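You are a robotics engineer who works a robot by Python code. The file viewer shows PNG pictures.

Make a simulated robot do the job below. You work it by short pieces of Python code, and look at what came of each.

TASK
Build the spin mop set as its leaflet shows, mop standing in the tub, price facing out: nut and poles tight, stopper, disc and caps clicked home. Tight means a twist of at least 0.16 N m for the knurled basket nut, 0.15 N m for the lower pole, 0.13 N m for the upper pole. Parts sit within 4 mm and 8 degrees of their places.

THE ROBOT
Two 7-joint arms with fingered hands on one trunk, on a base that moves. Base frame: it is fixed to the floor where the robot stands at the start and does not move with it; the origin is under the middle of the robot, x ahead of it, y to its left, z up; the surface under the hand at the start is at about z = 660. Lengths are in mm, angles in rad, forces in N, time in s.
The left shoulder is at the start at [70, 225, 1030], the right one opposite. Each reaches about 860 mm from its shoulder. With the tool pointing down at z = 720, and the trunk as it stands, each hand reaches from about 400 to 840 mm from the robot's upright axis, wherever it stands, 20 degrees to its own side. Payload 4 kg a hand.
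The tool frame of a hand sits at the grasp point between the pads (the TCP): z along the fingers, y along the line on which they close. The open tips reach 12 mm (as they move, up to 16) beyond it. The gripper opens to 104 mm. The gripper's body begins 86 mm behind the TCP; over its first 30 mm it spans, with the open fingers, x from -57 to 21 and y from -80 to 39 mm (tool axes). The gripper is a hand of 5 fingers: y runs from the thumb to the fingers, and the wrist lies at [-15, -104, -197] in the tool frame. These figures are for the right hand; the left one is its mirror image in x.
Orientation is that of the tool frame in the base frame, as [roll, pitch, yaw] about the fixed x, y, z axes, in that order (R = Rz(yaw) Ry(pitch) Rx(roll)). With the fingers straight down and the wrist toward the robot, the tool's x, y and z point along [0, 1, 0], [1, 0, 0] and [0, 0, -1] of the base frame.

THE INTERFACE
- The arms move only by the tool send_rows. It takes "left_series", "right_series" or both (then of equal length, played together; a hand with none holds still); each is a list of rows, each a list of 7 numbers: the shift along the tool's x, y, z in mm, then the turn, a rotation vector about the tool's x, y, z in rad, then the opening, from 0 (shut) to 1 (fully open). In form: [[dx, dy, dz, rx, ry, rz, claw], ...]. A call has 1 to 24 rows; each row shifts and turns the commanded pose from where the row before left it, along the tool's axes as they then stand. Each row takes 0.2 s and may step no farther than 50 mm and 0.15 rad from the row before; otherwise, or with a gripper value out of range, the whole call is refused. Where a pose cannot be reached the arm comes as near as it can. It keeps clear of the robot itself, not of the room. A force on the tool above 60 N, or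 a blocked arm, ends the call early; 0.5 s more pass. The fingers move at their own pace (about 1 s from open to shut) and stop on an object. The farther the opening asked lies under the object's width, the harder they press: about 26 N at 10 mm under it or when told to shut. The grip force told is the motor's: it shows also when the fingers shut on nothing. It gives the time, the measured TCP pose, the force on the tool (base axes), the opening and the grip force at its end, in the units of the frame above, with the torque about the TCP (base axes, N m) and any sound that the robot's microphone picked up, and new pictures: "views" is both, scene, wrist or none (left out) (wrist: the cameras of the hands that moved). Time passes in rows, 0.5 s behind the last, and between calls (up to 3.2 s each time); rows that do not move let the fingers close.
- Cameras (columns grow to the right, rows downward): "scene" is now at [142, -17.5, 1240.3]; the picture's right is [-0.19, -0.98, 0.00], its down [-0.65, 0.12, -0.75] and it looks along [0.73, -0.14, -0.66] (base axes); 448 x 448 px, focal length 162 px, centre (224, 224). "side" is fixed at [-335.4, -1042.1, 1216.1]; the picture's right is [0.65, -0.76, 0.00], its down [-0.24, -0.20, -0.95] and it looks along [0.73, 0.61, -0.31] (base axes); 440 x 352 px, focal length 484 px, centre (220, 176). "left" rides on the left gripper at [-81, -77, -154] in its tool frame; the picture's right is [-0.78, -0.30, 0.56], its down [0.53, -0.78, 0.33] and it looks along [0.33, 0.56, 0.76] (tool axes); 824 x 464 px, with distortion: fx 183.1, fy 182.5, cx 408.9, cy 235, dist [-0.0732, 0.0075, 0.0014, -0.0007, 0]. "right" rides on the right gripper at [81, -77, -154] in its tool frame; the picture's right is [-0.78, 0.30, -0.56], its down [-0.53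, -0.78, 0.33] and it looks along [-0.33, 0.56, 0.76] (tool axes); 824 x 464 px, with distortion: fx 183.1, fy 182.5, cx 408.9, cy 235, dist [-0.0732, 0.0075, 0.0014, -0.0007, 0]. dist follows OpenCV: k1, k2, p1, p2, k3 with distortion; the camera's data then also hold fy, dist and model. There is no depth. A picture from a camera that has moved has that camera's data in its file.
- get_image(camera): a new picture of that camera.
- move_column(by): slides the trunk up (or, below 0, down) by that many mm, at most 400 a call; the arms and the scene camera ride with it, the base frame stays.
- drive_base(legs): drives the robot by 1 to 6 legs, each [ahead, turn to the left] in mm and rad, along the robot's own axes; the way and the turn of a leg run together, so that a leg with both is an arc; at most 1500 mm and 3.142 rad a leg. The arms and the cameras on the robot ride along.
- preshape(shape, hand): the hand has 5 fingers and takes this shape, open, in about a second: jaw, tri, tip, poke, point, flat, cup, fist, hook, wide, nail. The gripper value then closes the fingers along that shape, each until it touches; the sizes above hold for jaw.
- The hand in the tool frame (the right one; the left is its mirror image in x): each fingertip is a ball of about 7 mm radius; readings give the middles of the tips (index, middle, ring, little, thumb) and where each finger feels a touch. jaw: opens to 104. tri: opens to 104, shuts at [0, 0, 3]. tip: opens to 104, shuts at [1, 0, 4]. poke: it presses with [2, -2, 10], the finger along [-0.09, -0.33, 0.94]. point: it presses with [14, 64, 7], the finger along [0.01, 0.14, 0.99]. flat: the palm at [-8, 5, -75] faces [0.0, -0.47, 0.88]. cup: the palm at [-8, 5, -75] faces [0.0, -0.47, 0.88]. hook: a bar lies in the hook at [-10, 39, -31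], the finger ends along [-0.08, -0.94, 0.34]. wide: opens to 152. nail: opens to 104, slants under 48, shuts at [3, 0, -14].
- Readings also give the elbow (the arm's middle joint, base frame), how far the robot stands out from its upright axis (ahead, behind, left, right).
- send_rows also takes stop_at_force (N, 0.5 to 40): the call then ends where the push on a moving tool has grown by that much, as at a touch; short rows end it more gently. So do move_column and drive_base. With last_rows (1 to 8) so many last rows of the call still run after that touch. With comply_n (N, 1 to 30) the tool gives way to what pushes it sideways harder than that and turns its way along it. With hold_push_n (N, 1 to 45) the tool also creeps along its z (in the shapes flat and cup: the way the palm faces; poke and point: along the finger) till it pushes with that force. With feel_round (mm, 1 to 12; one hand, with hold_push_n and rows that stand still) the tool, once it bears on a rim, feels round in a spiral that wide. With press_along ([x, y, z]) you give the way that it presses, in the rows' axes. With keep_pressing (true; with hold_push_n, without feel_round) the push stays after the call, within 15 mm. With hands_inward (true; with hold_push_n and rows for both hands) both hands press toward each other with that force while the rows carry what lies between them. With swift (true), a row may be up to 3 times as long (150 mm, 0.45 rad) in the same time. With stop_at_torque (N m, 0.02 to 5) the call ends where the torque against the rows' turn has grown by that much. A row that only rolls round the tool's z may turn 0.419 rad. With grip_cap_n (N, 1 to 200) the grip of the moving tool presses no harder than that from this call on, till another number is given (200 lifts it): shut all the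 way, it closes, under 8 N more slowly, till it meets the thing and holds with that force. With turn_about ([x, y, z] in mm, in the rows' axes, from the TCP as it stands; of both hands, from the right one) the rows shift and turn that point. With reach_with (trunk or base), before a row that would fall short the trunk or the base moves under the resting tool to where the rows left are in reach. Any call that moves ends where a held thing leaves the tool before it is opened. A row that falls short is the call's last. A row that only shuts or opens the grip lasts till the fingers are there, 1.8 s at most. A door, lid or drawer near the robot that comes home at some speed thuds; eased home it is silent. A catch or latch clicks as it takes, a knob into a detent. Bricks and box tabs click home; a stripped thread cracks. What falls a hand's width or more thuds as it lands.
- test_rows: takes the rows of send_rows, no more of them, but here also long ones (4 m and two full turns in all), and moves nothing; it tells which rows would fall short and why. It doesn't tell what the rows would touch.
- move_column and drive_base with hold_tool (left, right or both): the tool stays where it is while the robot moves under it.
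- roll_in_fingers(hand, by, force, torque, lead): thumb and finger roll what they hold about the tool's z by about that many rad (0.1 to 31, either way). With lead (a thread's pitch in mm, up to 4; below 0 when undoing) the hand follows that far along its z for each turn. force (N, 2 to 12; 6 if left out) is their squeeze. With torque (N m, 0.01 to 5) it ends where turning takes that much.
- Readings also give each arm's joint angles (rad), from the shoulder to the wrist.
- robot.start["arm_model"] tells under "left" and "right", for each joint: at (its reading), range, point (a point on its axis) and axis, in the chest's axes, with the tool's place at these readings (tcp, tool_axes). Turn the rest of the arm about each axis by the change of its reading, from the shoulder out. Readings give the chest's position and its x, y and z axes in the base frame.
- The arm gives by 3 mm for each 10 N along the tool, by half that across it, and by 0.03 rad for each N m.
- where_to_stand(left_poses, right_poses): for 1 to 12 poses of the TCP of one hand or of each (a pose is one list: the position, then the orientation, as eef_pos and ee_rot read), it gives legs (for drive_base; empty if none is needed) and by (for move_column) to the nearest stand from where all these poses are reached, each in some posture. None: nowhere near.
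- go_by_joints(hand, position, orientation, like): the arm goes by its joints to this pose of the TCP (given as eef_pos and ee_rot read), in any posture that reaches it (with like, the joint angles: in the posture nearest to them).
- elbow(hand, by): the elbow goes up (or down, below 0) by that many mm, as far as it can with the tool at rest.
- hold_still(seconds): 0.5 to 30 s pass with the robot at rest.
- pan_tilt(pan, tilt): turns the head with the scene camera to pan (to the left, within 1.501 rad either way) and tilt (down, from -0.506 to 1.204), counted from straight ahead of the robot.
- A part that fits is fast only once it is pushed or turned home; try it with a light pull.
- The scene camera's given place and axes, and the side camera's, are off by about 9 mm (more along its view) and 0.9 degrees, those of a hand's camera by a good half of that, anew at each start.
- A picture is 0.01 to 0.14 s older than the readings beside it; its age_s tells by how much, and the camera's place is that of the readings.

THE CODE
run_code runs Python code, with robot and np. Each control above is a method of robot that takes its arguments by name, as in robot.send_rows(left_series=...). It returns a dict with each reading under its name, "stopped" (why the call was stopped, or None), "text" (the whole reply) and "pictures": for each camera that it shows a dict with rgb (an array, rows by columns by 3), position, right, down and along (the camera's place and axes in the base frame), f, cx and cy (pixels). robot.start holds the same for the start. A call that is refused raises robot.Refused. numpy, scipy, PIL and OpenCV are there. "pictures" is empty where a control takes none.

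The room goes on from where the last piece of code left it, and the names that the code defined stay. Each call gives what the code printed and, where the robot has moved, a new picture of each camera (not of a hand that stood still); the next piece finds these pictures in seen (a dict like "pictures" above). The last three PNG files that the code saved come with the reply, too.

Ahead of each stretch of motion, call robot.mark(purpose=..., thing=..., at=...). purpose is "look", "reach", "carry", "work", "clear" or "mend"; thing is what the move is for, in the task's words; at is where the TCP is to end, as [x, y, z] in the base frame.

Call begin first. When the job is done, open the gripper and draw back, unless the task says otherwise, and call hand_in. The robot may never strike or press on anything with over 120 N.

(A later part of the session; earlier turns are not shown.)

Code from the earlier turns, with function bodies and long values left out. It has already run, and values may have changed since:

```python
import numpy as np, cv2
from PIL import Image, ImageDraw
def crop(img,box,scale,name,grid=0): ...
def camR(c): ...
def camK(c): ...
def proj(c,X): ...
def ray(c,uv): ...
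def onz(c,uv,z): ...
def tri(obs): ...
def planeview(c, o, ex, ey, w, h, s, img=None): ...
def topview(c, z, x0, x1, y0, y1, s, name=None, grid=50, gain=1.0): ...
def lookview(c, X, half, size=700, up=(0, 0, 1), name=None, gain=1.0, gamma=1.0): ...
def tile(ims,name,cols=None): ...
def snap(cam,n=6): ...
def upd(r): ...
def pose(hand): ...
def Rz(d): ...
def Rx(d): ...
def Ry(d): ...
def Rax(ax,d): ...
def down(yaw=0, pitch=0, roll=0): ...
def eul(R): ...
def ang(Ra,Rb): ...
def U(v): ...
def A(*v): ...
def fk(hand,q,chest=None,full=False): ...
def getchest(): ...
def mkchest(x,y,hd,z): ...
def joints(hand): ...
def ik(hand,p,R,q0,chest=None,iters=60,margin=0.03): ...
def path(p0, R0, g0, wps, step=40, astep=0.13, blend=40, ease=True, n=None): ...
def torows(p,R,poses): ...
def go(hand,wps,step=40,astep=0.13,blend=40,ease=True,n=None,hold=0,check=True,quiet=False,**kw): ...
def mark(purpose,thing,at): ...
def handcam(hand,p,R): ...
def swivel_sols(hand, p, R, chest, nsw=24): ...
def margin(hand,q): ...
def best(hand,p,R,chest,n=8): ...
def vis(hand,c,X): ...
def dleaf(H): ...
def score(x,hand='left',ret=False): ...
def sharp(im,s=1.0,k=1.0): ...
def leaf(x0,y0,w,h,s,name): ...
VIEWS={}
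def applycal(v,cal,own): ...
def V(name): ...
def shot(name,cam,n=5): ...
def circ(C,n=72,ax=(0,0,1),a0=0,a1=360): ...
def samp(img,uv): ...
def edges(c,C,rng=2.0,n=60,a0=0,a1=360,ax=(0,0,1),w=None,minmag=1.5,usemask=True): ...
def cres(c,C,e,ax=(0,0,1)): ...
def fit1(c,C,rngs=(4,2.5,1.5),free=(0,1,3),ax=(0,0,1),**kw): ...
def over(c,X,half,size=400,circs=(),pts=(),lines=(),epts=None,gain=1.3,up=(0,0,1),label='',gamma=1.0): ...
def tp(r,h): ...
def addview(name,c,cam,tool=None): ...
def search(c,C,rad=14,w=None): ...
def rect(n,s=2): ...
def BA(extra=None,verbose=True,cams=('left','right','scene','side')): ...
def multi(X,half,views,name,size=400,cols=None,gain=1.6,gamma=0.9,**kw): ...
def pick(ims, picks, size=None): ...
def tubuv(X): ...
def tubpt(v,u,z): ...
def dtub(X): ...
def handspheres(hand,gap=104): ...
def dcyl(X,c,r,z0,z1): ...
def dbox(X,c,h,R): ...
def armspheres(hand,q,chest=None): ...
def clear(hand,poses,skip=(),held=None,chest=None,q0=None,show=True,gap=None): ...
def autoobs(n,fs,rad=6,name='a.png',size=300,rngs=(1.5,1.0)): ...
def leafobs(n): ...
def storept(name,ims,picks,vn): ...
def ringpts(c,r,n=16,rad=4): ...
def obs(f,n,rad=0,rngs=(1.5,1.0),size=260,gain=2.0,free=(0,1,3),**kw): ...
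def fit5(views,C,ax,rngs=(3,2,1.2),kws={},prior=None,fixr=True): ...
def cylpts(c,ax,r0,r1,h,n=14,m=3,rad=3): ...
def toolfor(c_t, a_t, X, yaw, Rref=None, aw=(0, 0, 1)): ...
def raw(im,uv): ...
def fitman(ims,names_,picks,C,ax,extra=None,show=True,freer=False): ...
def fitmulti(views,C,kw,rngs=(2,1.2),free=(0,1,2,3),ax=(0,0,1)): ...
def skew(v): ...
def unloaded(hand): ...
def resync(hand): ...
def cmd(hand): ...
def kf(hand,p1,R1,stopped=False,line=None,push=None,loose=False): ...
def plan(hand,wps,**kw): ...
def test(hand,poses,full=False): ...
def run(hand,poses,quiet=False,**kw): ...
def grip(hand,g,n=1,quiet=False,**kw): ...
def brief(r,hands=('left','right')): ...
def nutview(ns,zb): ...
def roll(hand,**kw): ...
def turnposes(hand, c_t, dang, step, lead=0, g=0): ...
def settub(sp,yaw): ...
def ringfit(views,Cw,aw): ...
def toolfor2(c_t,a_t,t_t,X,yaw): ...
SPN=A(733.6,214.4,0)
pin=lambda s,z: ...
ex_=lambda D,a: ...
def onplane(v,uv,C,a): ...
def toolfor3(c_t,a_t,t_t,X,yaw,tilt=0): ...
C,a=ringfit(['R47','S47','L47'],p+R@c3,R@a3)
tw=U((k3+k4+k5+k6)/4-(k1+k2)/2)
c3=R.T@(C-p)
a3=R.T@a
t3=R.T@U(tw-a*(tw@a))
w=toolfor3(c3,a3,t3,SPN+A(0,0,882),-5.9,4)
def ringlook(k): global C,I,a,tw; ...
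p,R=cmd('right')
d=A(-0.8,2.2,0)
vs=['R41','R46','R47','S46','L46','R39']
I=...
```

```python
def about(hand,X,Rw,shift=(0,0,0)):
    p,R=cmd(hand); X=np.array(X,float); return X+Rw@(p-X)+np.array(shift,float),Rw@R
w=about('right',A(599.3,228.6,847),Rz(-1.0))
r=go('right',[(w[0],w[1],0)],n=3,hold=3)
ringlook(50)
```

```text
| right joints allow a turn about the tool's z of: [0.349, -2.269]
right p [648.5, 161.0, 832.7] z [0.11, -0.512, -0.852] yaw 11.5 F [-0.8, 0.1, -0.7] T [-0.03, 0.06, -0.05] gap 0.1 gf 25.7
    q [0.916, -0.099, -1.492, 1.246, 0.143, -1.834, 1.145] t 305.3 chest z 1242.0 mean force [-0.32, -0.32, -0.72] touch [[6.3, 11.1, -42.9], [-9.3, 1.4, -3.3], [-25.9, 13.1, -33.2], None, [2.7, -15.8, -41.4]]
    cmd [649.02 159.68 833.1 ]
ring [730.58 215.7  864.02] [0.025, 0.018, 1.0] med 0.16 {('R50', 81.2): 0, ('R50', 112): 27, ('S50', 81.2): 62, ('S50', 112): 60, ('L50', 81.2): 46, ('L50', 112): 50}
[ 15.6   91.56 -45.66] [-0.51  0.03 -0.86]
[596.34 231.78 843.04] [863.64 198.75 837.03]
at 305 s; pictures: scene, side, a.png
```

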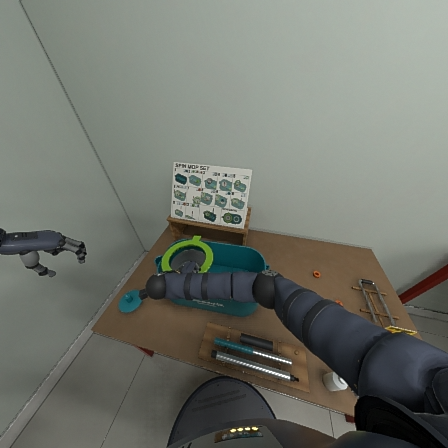

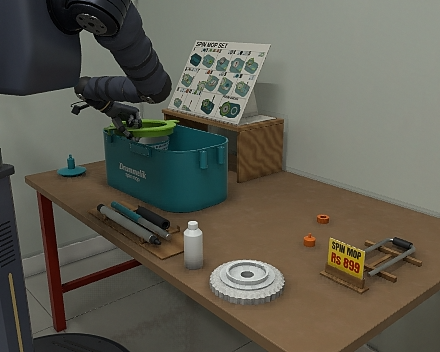

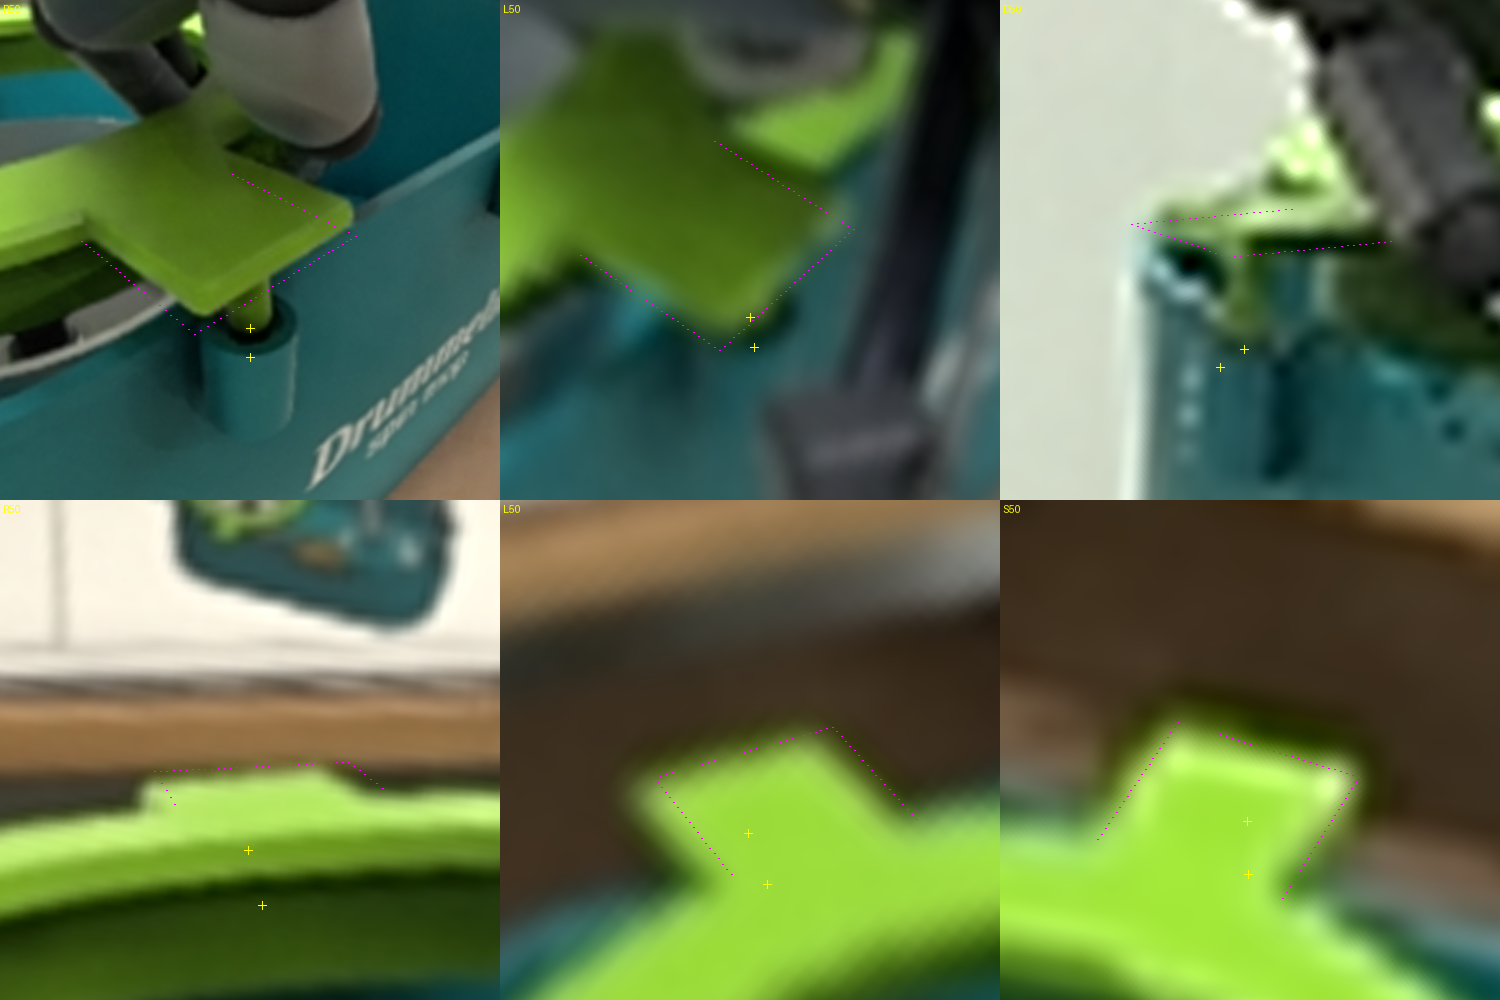

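```python
ringlook(51)
```

```text
ring [730.7  215.72 864.16] [0.026, 0.019, 0.999] med 0.13 {('R51', 81.2): 0, ('R51', 112): 28, ('S51', 81.2): 61, ('S51', 112): 60, ('L51', 81.2): 42, ('L51', 112): 49}
[ 15.53  91.67 -45.77] [-0.51  0.04 -0.86]
[596.43 231.78 843.29] [863.73 198.74 837.05]
at 305 s; pictures: a.png
```

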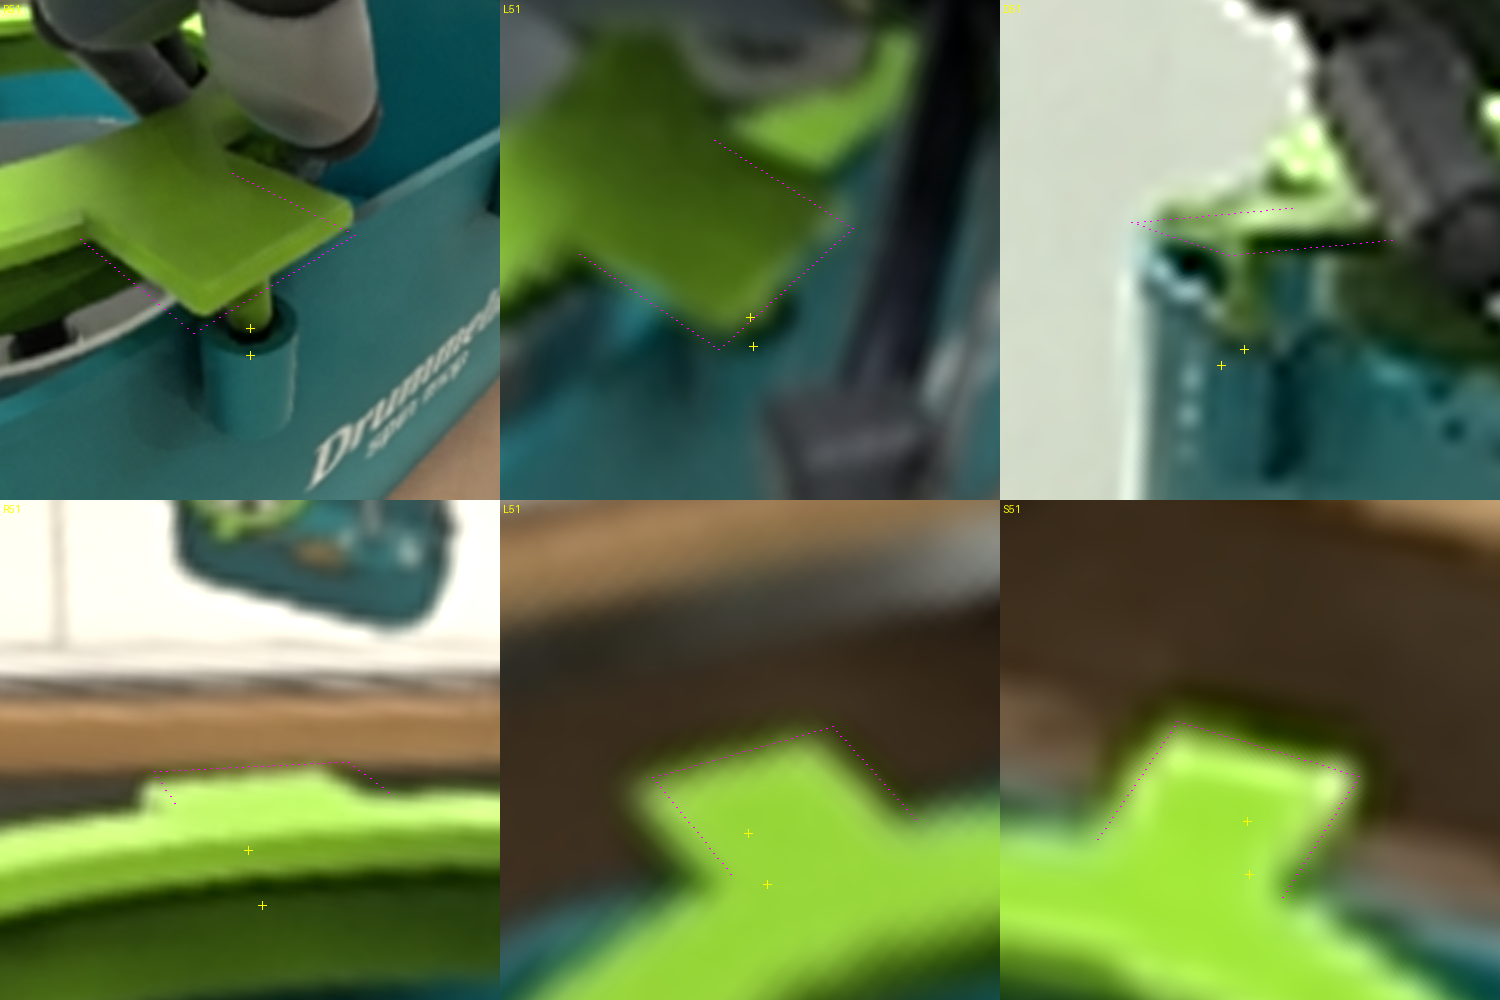

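```python
Image.fromarray(np.clip(V('R51')['rgb']*1.3,0,255).astype(np.uint8)).resize((1648,928),Image.BICUBIC).save('a.png')
Image.fromarray(np.clip(V('L51')['rgb']*1.3,0,255).astype(np.uint8)).resize((1648,928),Image.BICUBIC).save('b.png')
tile([Image.fromarray(np.clip(V('S51')['rgb'],0,255).astype(np.uint8)).resize((896,896),Image.BICUBIC),Image.fromarray(np.clip(V('D51')['rgb'],0,255).astype(np.uint8)).resize((880,704),Image.BICUBIC)],'c.png')
```

```text
at 305 s; pictures: a.png, b.png, c.png
```

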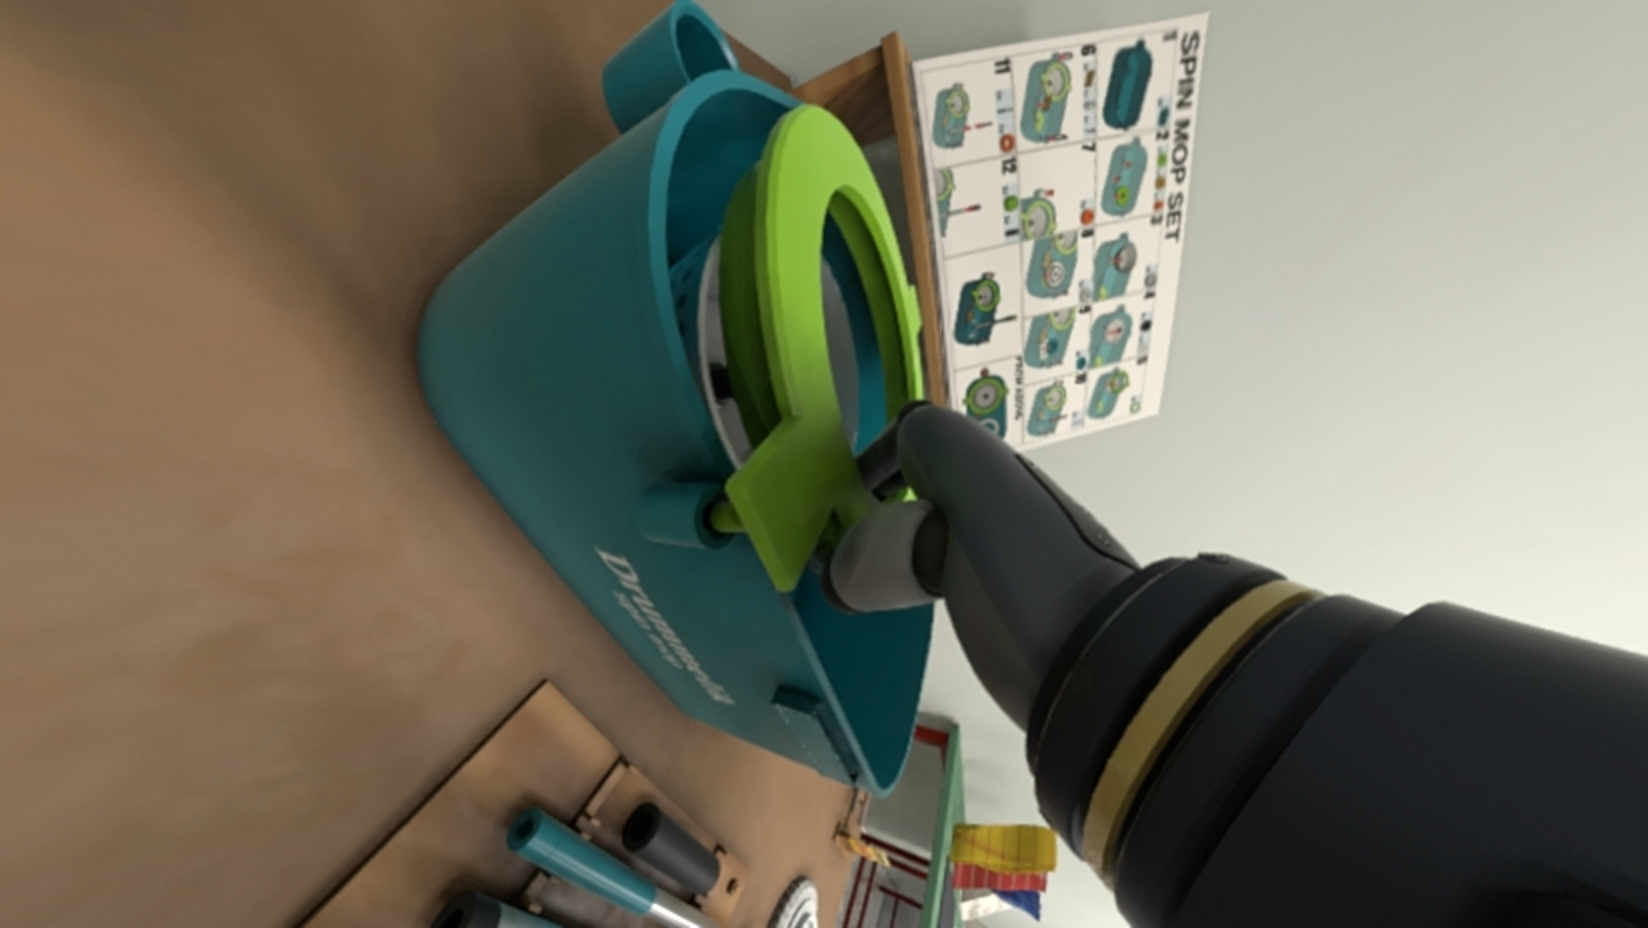

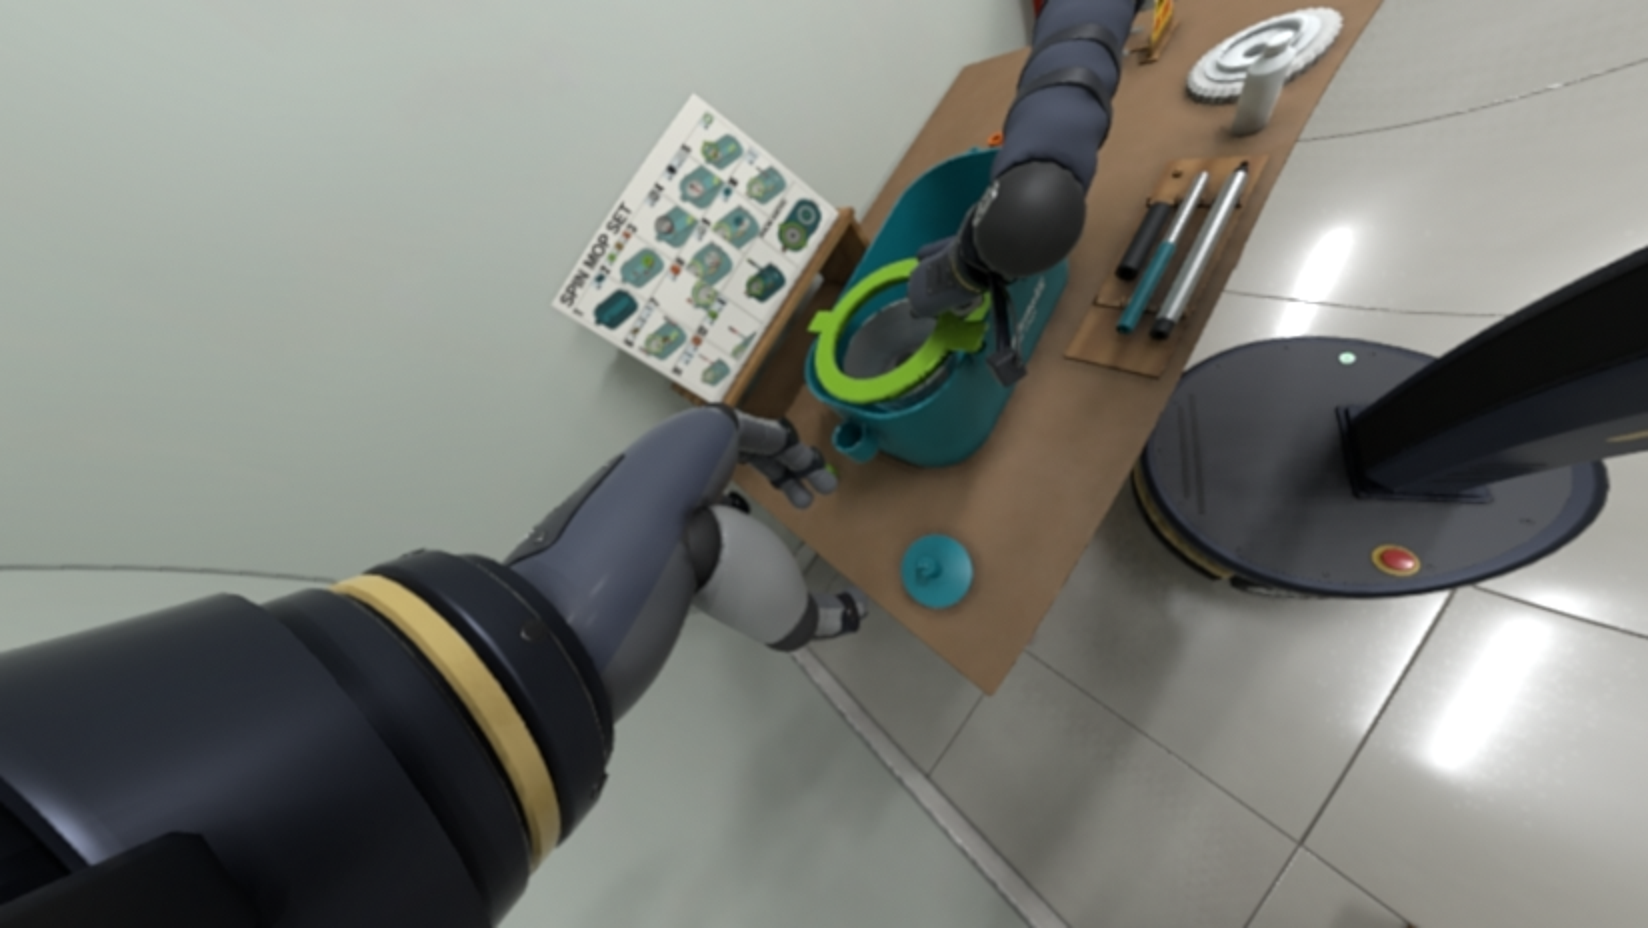

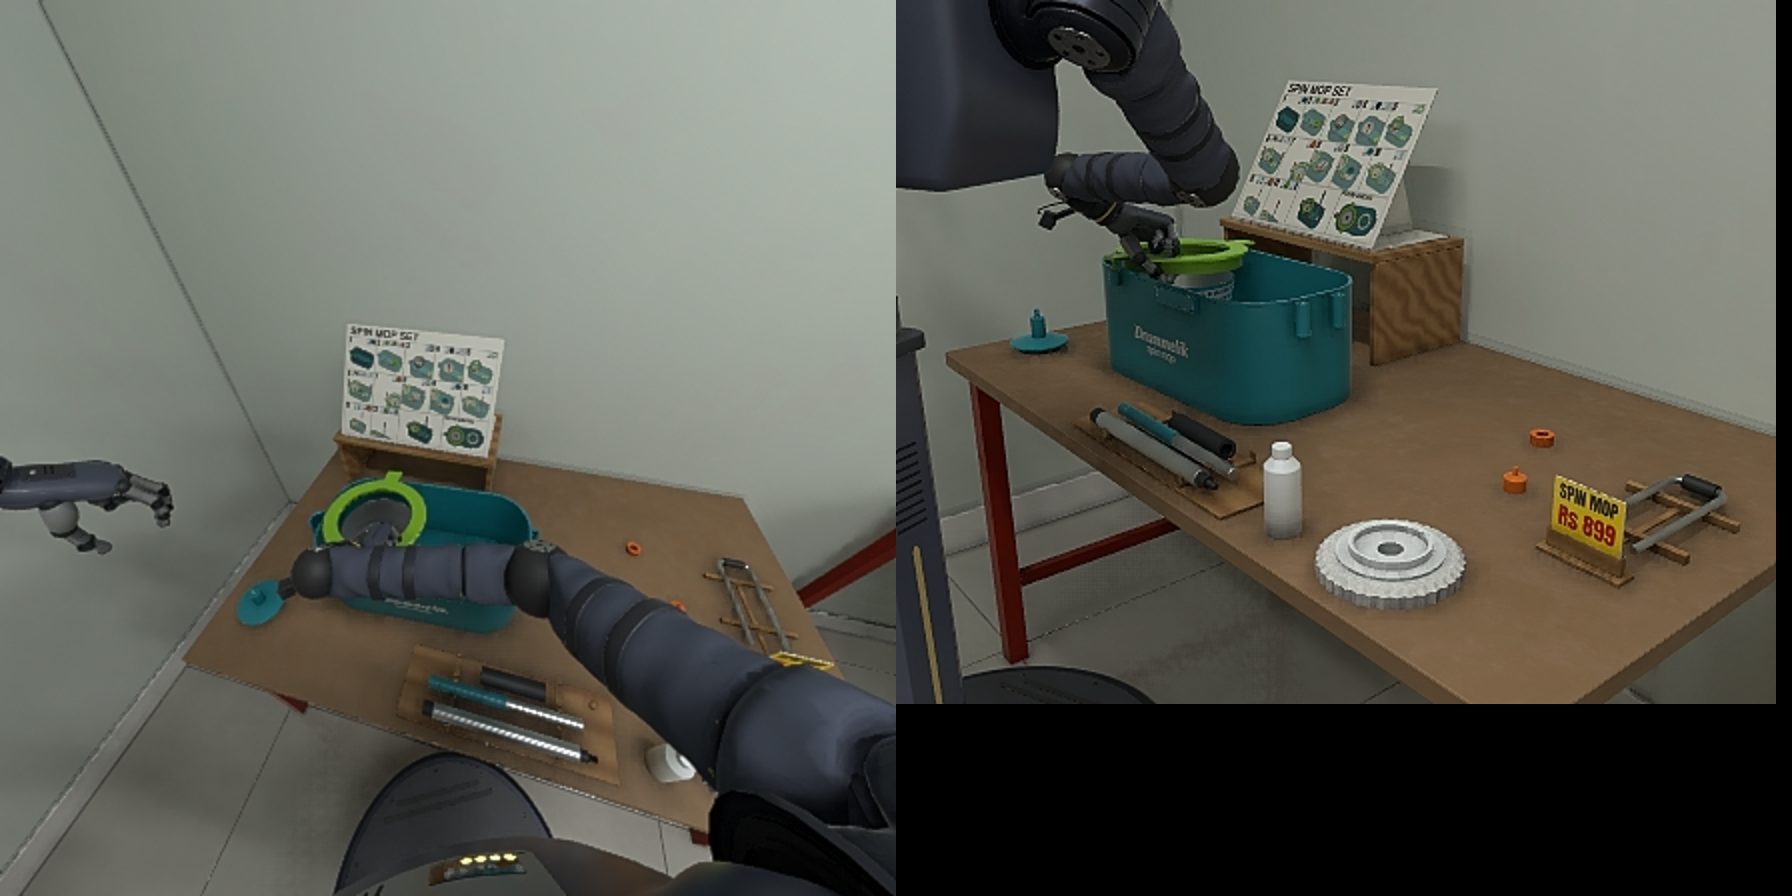

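```python
p,R=cmd('right')
mark('carry','green ring',p+A(0,0,-3))
r=go('right',[(p+A(0,0,-3),None,0)],step=1.5,ease=False,stop_at_force=5)
p,R=cmd('right')
mark('clear','green ring',p)
r=run('right',[(p,R,0.06),(p,R,0.12),(p,R,0.18),(p,R,0.24),(p,R,0.24),(p,R,0.24)])
print(r['right_fingertips'])
ringlook(52)
```

```text
| right joints allow a turn about the tool's z of: [0.349, -2.269]
right p [650.7, 159.9, 830.8] z [0.111, -0.512, -0.852] yaw 11.5 F [-0.3, -0.4, -1.2] T [-0.01, 0.0, -0.1] gap 0.1 gf 26.1
    q [0.913, -0.101, -1.494, 1.239, 0.141, -1.829, 1.148] t 306.0 chest z 1242.0 touch [[7.7, 11.4, -44.5], None, [-25.5, 11.5, -33.8], None, [2.1, -17.2, -41.5]]
    cmd [649.45 159.73 830.34]
  | right joints allow a turn about the tool's z of: [0.349, -2.269]
right p [650.9, 160.1, 830.5] z [0.112, -0.511, -0.852] yaw 11.6 F [-0.5, -0.3, -0.5] T [0.0, -0.01, 0.03] gap 24.2 gf 0.1
    q [0.913, -0.099, -1.496, 1.243, 0.14, -1.827, 1.147] t 308.6 chest z 1242.0 mean force [-0.32, -0.32, 0.21]
    cmd [649.77 159.81 830.38]
[[8.6, 20.1, 3.8], [-8.8, 19.8, 3.4], [-25.0, -7.5, -55.3], [-37.1, -6.9, -62.6], [-0.3, -20.1, 3.2]]
ring [730.05 215.3  853.6 ] [-0.018, -0.004, 1.0] med 0.17 {('R52', 81.2): 1, ('R52', 112): 26, ('S52', 81.2): 66, ('S52', 112): 57, ('L52', 81.2): 52, ('L52', 112): 52}
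[ 20.73  88.85 -39.  ] [-0.52 -0.01 -0.85]
[596.77 231.57 827.32] [864.18 199.2  831.88]
at 309 s; pictures: scene, right, side, a.png
```

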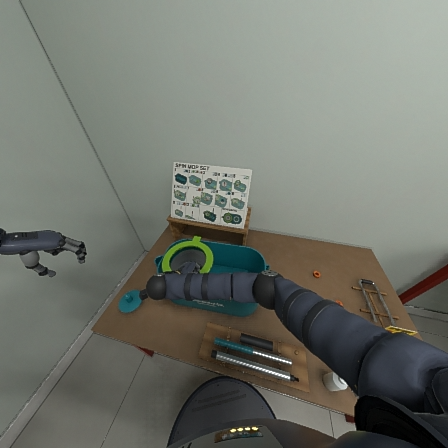

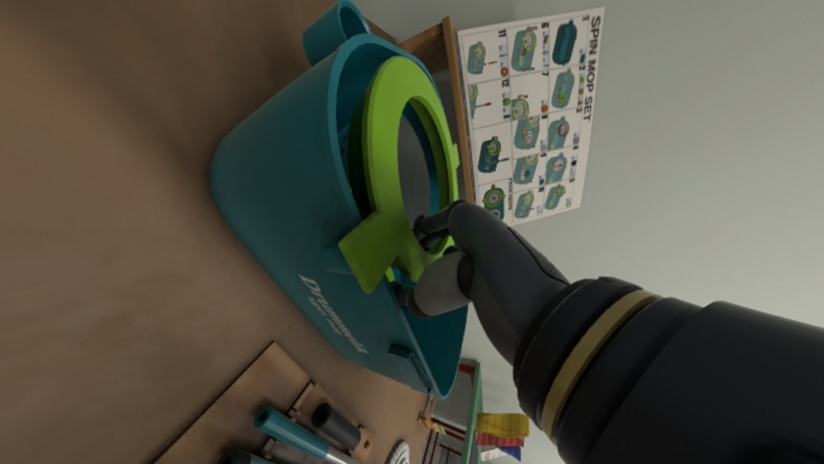

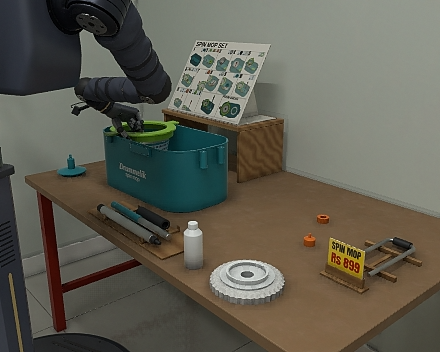

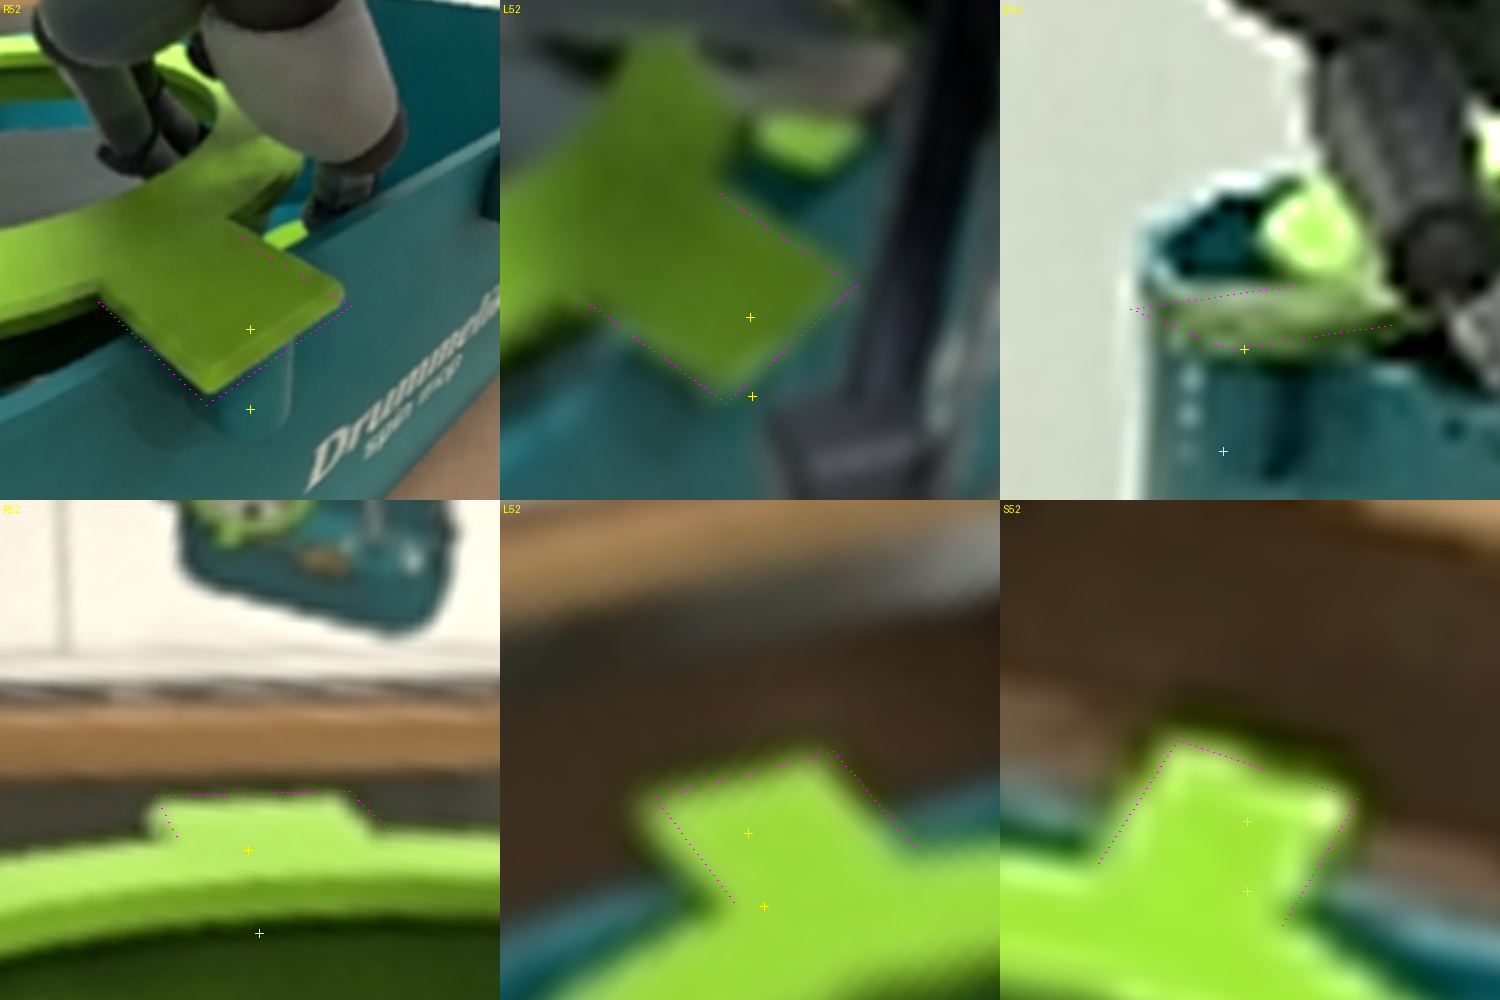

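```python
p,R=cmd('right'); Cr=A(731.5,215,853.6)
for g in (0.24,0.36,0.42,0.48):
    h=g*104/2+7.5
    for nm,t in (('idx',A(9,h,3.8)),('mid',A(-9,h,3.6)),('th',A(0,-h,3))):
        X=p+R@t; print(g,nm,X,'r %.1f'%np.linalg.norm((X-Cr)[:2]),'v %.1f'%tubuv(X)[0][0])
print(list(VIEWS))
```

```text
0.24 idx [668.24 169.43 822.58] r 78.0 v -60.3
0.24 mid [671.25 154.48 832.13] r 85.4 v -55.8
0.24 th [630.53 154.25 827.69] r 117.8 v -96.3
0.36 idx [674.35 170.69 822.62] r 72.3 v -54.4
0.36 mid [677.36 155.74 832.17] r 80.3 v -49.8
0.36 th [624.42 152.99 827.65] r 123.7 v -102.2
0.42 idx [677.4  171.32 822.64] r 69.5 v -51.4
0.42 mid [680.42 156.37 832.19] r 77.8 v -46.9
0.42 th [621.36 152.36 827.63] r 126.7 v -105.2
0.48 idx [680.46 171.95 822.66] r 66.8 v -48.4
0.48 mid [683.48 157.   832.22] r 75.3 v -43.9
0.48 th [618.31 151.73 827.61] r 129.7 v -108.2
['S0', 'D0', 'L0', 'R0', 'S1', 'L1', 'R1', 'L2', 'L3', 'L4', 'L5', 'R5', 'S5', 'L6', 'R6', 'L7', 'R7', 'S7', 'L8', 'L9', 'R9', 'L10', 'L11', 'L12', 'R12', 'S12', 'L13', 'L14', 'R14', 'L15', 'L16', 'R16', 'S16', 'R17', 'S17', 'L17', 'D17', 'R18', 'S18', 'R19', 'D19', 'S19', 'R20', 'L20', 'S20', 'D20', 'R21', 'L21', 'S21', 'R22', 'L22', 'S22', 'R23', 'L23', 'S23', 'D23', 'R24', 'L24', 'S24', 'R25', 'L25', 'S25', 'R26', 'R27', 'D27', 'R28', 'L28', 'R29', 'R30', 'L30', 'S30', 'R31', 'R32', 'D32', 'R33', 'L33', 'R34', 'L34', 'R35', 'L35', 'R36', 'L36', 'S36', 'D36', 'R37', 'R38', 'L38', 'S38', 'D38', 'R39', 'R40', 'L40', 'R41', 'L41', 'S41', 'D41', 'R42', 'R43', 'S43', 'D43', 'R44', 'S44', 'L44', 'D44', 'R45', 'S45', 'L45', 'R46', 'S46', 'L46', 'D46', 'R47', 'S47', 'L47', 'D47', 'R48', 'S48', 'L48', 'D48', 'R49', 'S49', 'L49', 'D49', 'R50', 'S50', 'L50', 'D50', 'R51', 'S51', 'L51', 'D51', 'R52', 'S52', 'L52', 'D52']
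at 309 s; pictures: none, as the robot has not moved
```

```python
def bestviews(X,n=8,minpx=10):
    out=[]
    for nme in VIEWS:
        c=V(nme); uv=proj(c,X)[0]; H,W=c['rgb'].shape[:2]; d=np.array(X)-c['position']; D=np.linalg.norm(d)
        th=np.degrees(np.arccos(d@c['along']/D))
        if minpx<uv[0]<W-minpx and minpx<uv[1]<H-minpx and th<78:
            a=proj(c,X+U(np.cross(d,[0,0,1])))[0]; b=proj(c,X+U(np.cross(d,np.cross(d,[0,0,1]))))[0]
            out.append((np.sqrt(np.linalg.norm(a-uv)*np.linalg.norm(b-uv)),nme))
    out.sort(reverse=True); return [(nn,round(s,2)) for s,nn in out[:n]]
for X in (A(555,-640,715),A(585,70,830),A(700,-660,680),A(690,-132,845),A(748,359,813)): print(X,bestviews(X,16))
```

```text
[ 555. -640.  715.] [('R32', np.float64(0.86)), ('R31', np.float64(0.72)), ('D0', np.float64(0.47)), ('D52', np.float64(0.47)), ('D51', np.float64(0.47)), ('D50', np.float64(0.47)), ('D49', np.float64(0.47)), ('D48', np.float64(0.47)), ('D47', np.float64(0.47)), ('D46', np.float64(0.47)), ('D44', np.float64(0.47)), ('D43', np.float64(0.47)), ('D41', np.float64(0.47)), ('D38', np.float64(0.47)), ('D36', np.float64(0.47)), ('D32', np.float64(0.47))]
[585.  70. 830.] [('R24', np.float64(4.42)), ('R23', np.float64(4.11)), ('R22', np.float64(4.01)), ('R21', np.float64(3.84)), ('R20', np.float64(2.78)), ('L15', np.float64(1.44)), ('L5', np.float64(1.28)), ('R46', np.float64(1.28)), ('L14', np.float64(1.13)), ('R45', np.float64(1.12)), ('R41', np.float64(1.12)), ('R25', np.float64(1.12)), ('R47', np.float64(1.07)), ('R44', np.float64(1.06)), ('R49', np.float64(1.0)), ('R52', np.float64(0.99))]
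[ 700. -660.  680.] [('R27', np.float64(0.73)), ('R26', np.float64(0.63)), ('R42', np.float64(0.63)), ('R18', np.float64(0.62)), ('R43', np.float64(0.62)), ('R32', np.float64(0.55)), ('R31', np.float64(0.49)), ('D0', np.float64(0.43)), ('D52', np.float64(0.43)), ('D51', np.float64(0.43)), ('D50', np.float64(0.43)), ('D49', np.float64(0.43)), ('D48', np.float64(0.43)), ('D47', np.float64(0.43)), ('D46', np.float64(0.43)), ('D44', np.float64(0.43))]
[ 690. -132.  845.] [('L6', np.float64(1.29)), ('R46', np.float64(1.0)), ('R45', np.float64(0.89)), ('R27', np.float64(0.88)), ('R44', np.float64(0.85)), ('L15', np.float64(0.85)), ('L0', np.float64(0.83)), ('L1', np.float64(0.8)), ('R26', np.float64(0.77)), ('L14', np.float64(0.73)), ('L5', np.float64(0.66)), ('R47', np.float64(0.6)), ('L4', np.float64(0.58)), ('R49', np.float64(0.52)), ('R52', np.float64(0.51)), ('R51', np.float64(0.51))]
[748. 359. 813.] [('L4', np.float64(2.1)), ('L11', np.float64(1.45)), ('R29', np.float64(1.3)), ('R52', np.float64(1.28)), ('L10', np.float64(1.26)), ('R51', np.float64(1.26)), ('R50', np.float64(1.26)), ('R49', np.float64(1.23)), ('L13', np.float64(1.2)), ('R36', np.float64(1.18)), ('R48', np.float64(1.18)), ('R35', np.float64(1.16)), ('R38', np.float64(1.15)), ('R37', np.float64(1.15)), ('R34', np.float64(1.14)), ('L3', np.float64(1.08))]
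at 309 s; pictures: none, as the robot has not moved
```

```python
Ic=multi(A(555,-640,705),80,['R32','R31','D52','S52','R26','R27','R42','R43'],'a.png',size=420,cols=4,gain=1.3)
Ip=multi(A(590,70,825),75,['R20','L15','L5','R46','L14','R45','R41','R25','R47','R44','R52','D52'],'b.png',size=420,cols=4,gain=2.0)
```

```text
at 309 s; pictures: a.png, b.png
```

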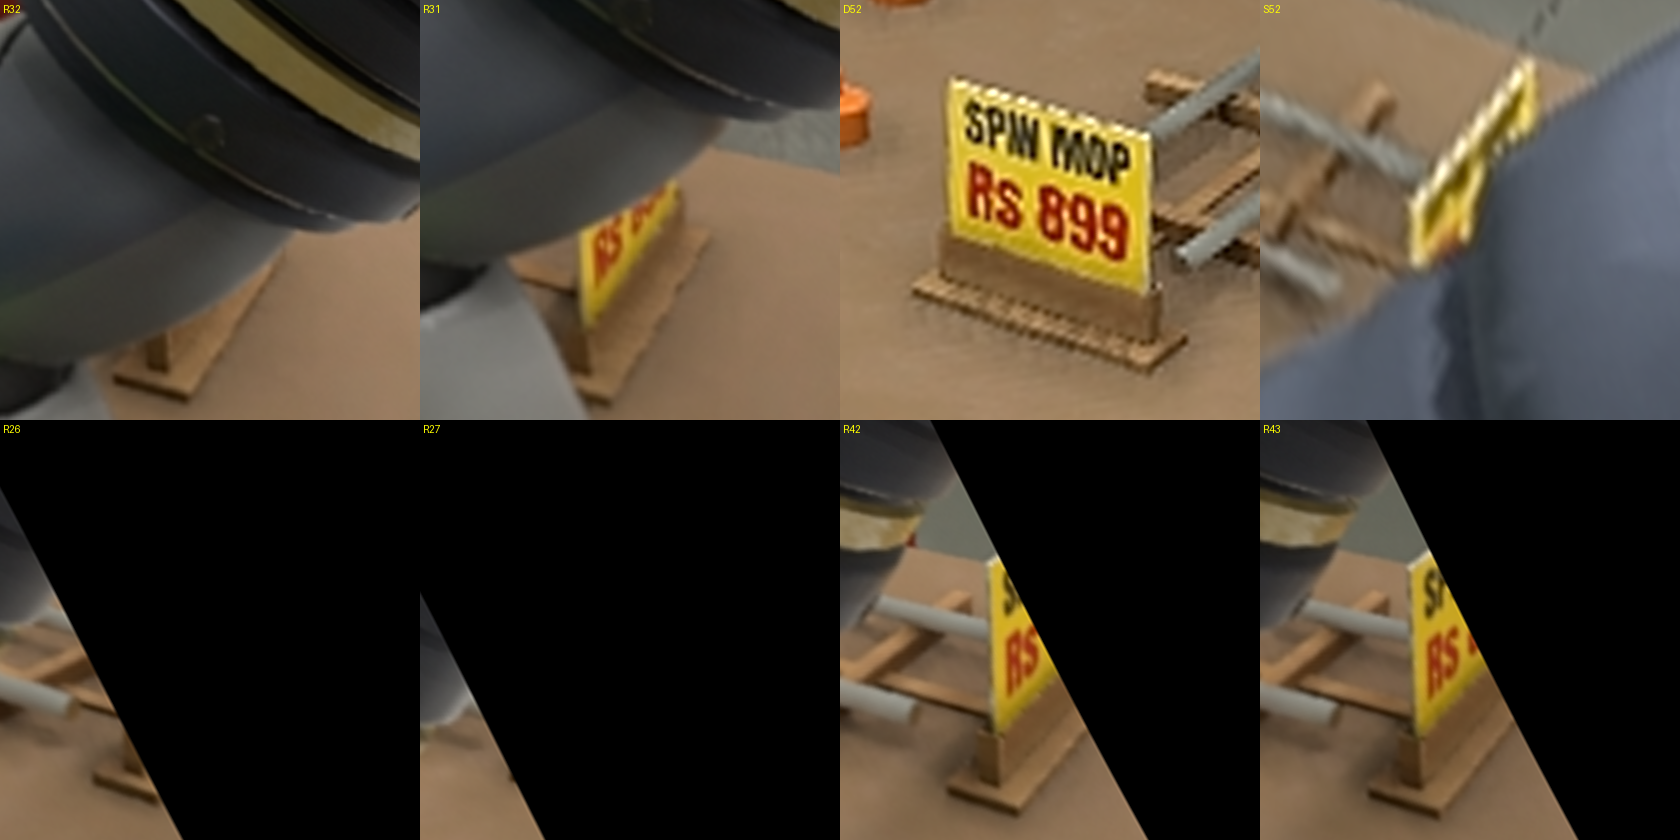

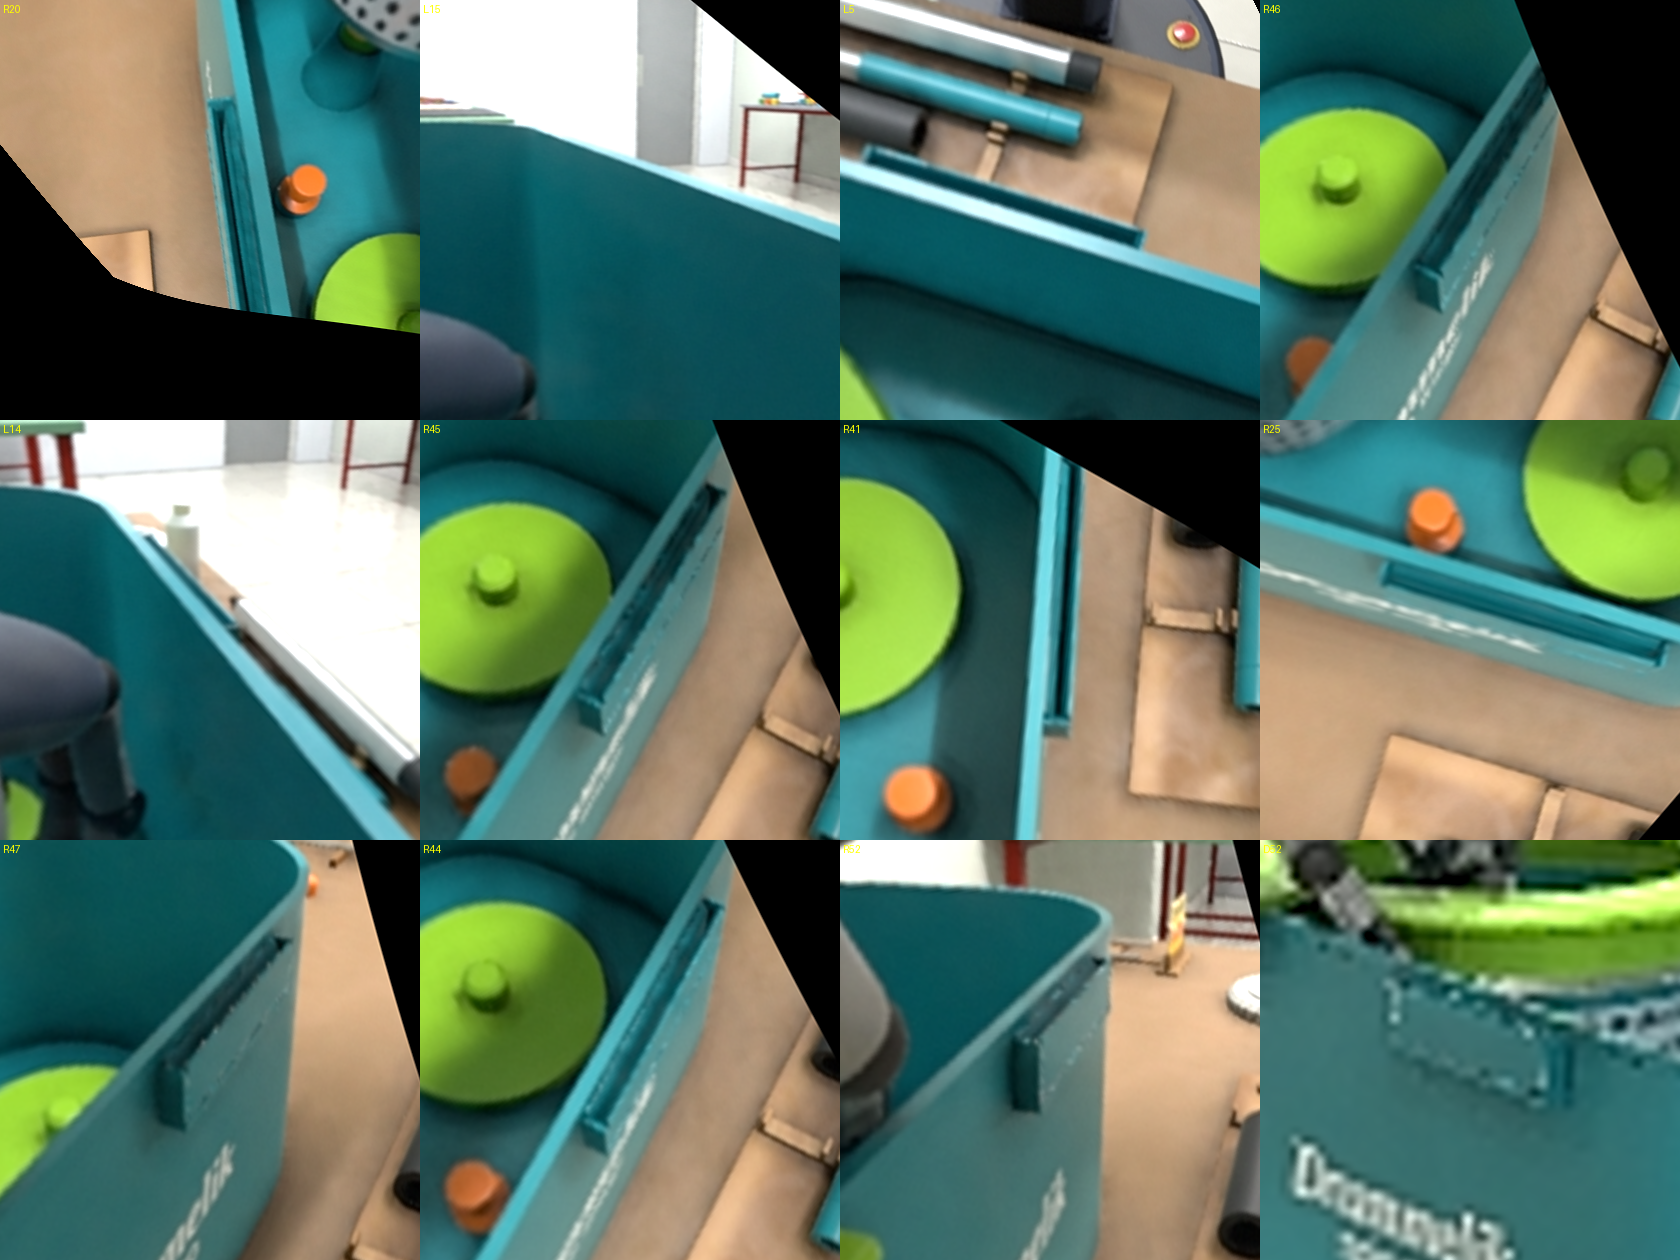

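```python
cTL=pick(Ic,{2:(112,77),7:(148,147),6:(148,141),3:(153,203)}); cTR=pick(Ic,{2:(312,133),3:(268,60)})
cBL=pick(Ic,{2:(114,233),7:(156,315),6:(154,311),1:(166,322),3:(158,266)}); cBR=pick(Ic,{2:(308,293),1:(259,200)})
for x in (cTL,cTR,cBL,cBR): print(x)
pN=pick(Ip,{9:(185,286),5:(182,283),8:(179,233),6:(229,302),10:(193,225)}); pF=pick(Ip,{9:(302,65),5:(306,71),8:(293,102),10:(271,120)})
pNb=pick(Ip,{9:(189,311),5:(184,312),8:(186,287),10:(198,272)})
for x in (pN,pF,pNb): print(x,tubuv(x[0]))
Ih=multi(A(690,-660,685),130,['R27','R26','R42','R18','R43','D52','S52','S0'],'a.png',size=420,cols=4,gain=1.3)
Is=multi(A(695,-132,835),70,['R46','R45','R27','R44','R47','R52','D52','S44','L6','L0','L1','R26'],'b.png',size=420,cols=4,gain=1.8)
```

```text
(array([ 561.71, -596.2 ,  749.85]), [1.0391763502538098, 3.13535067699512, 3.708706111519172, 3.6429200190021302])
(array([ 547.91, -683.63,  748.27]), [2.8765420208627033, 2.781503089564404])
(array([ 562.39, -601.52,  685.56]), [14.693329907898686, 12.334140750345716, 9.448427460796713, 11.914098209100484, 43.36688329365392])
(array([ 544.47, -684.55,  682.97]), [3.2703530832323464, 2.8362005657429425])
(array([586.55, 105.25, 837.47]), [3.07636508731025, 2.8371341232741307, 9.39189701186878, 5.100062698281232, 9.45255208291957]) [[-134.99  -13.37  837.47]]
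(array([574.92,  10.67, 842.27]), [0.8380120187700107, 1.063501358718021, 0.5887671889851934, 0.6765509423141346]) [[-136.83 -108.65  842.27]]
(array([585.11, 106.96, 820.1 ]), [2.8487052162322524, 2.238965231463479, 2.0113289262962954, 4.262558011019055]) [[-136.59  -11.83  820.1 ]]
at 309 s; pictures: a.png, b.png
```

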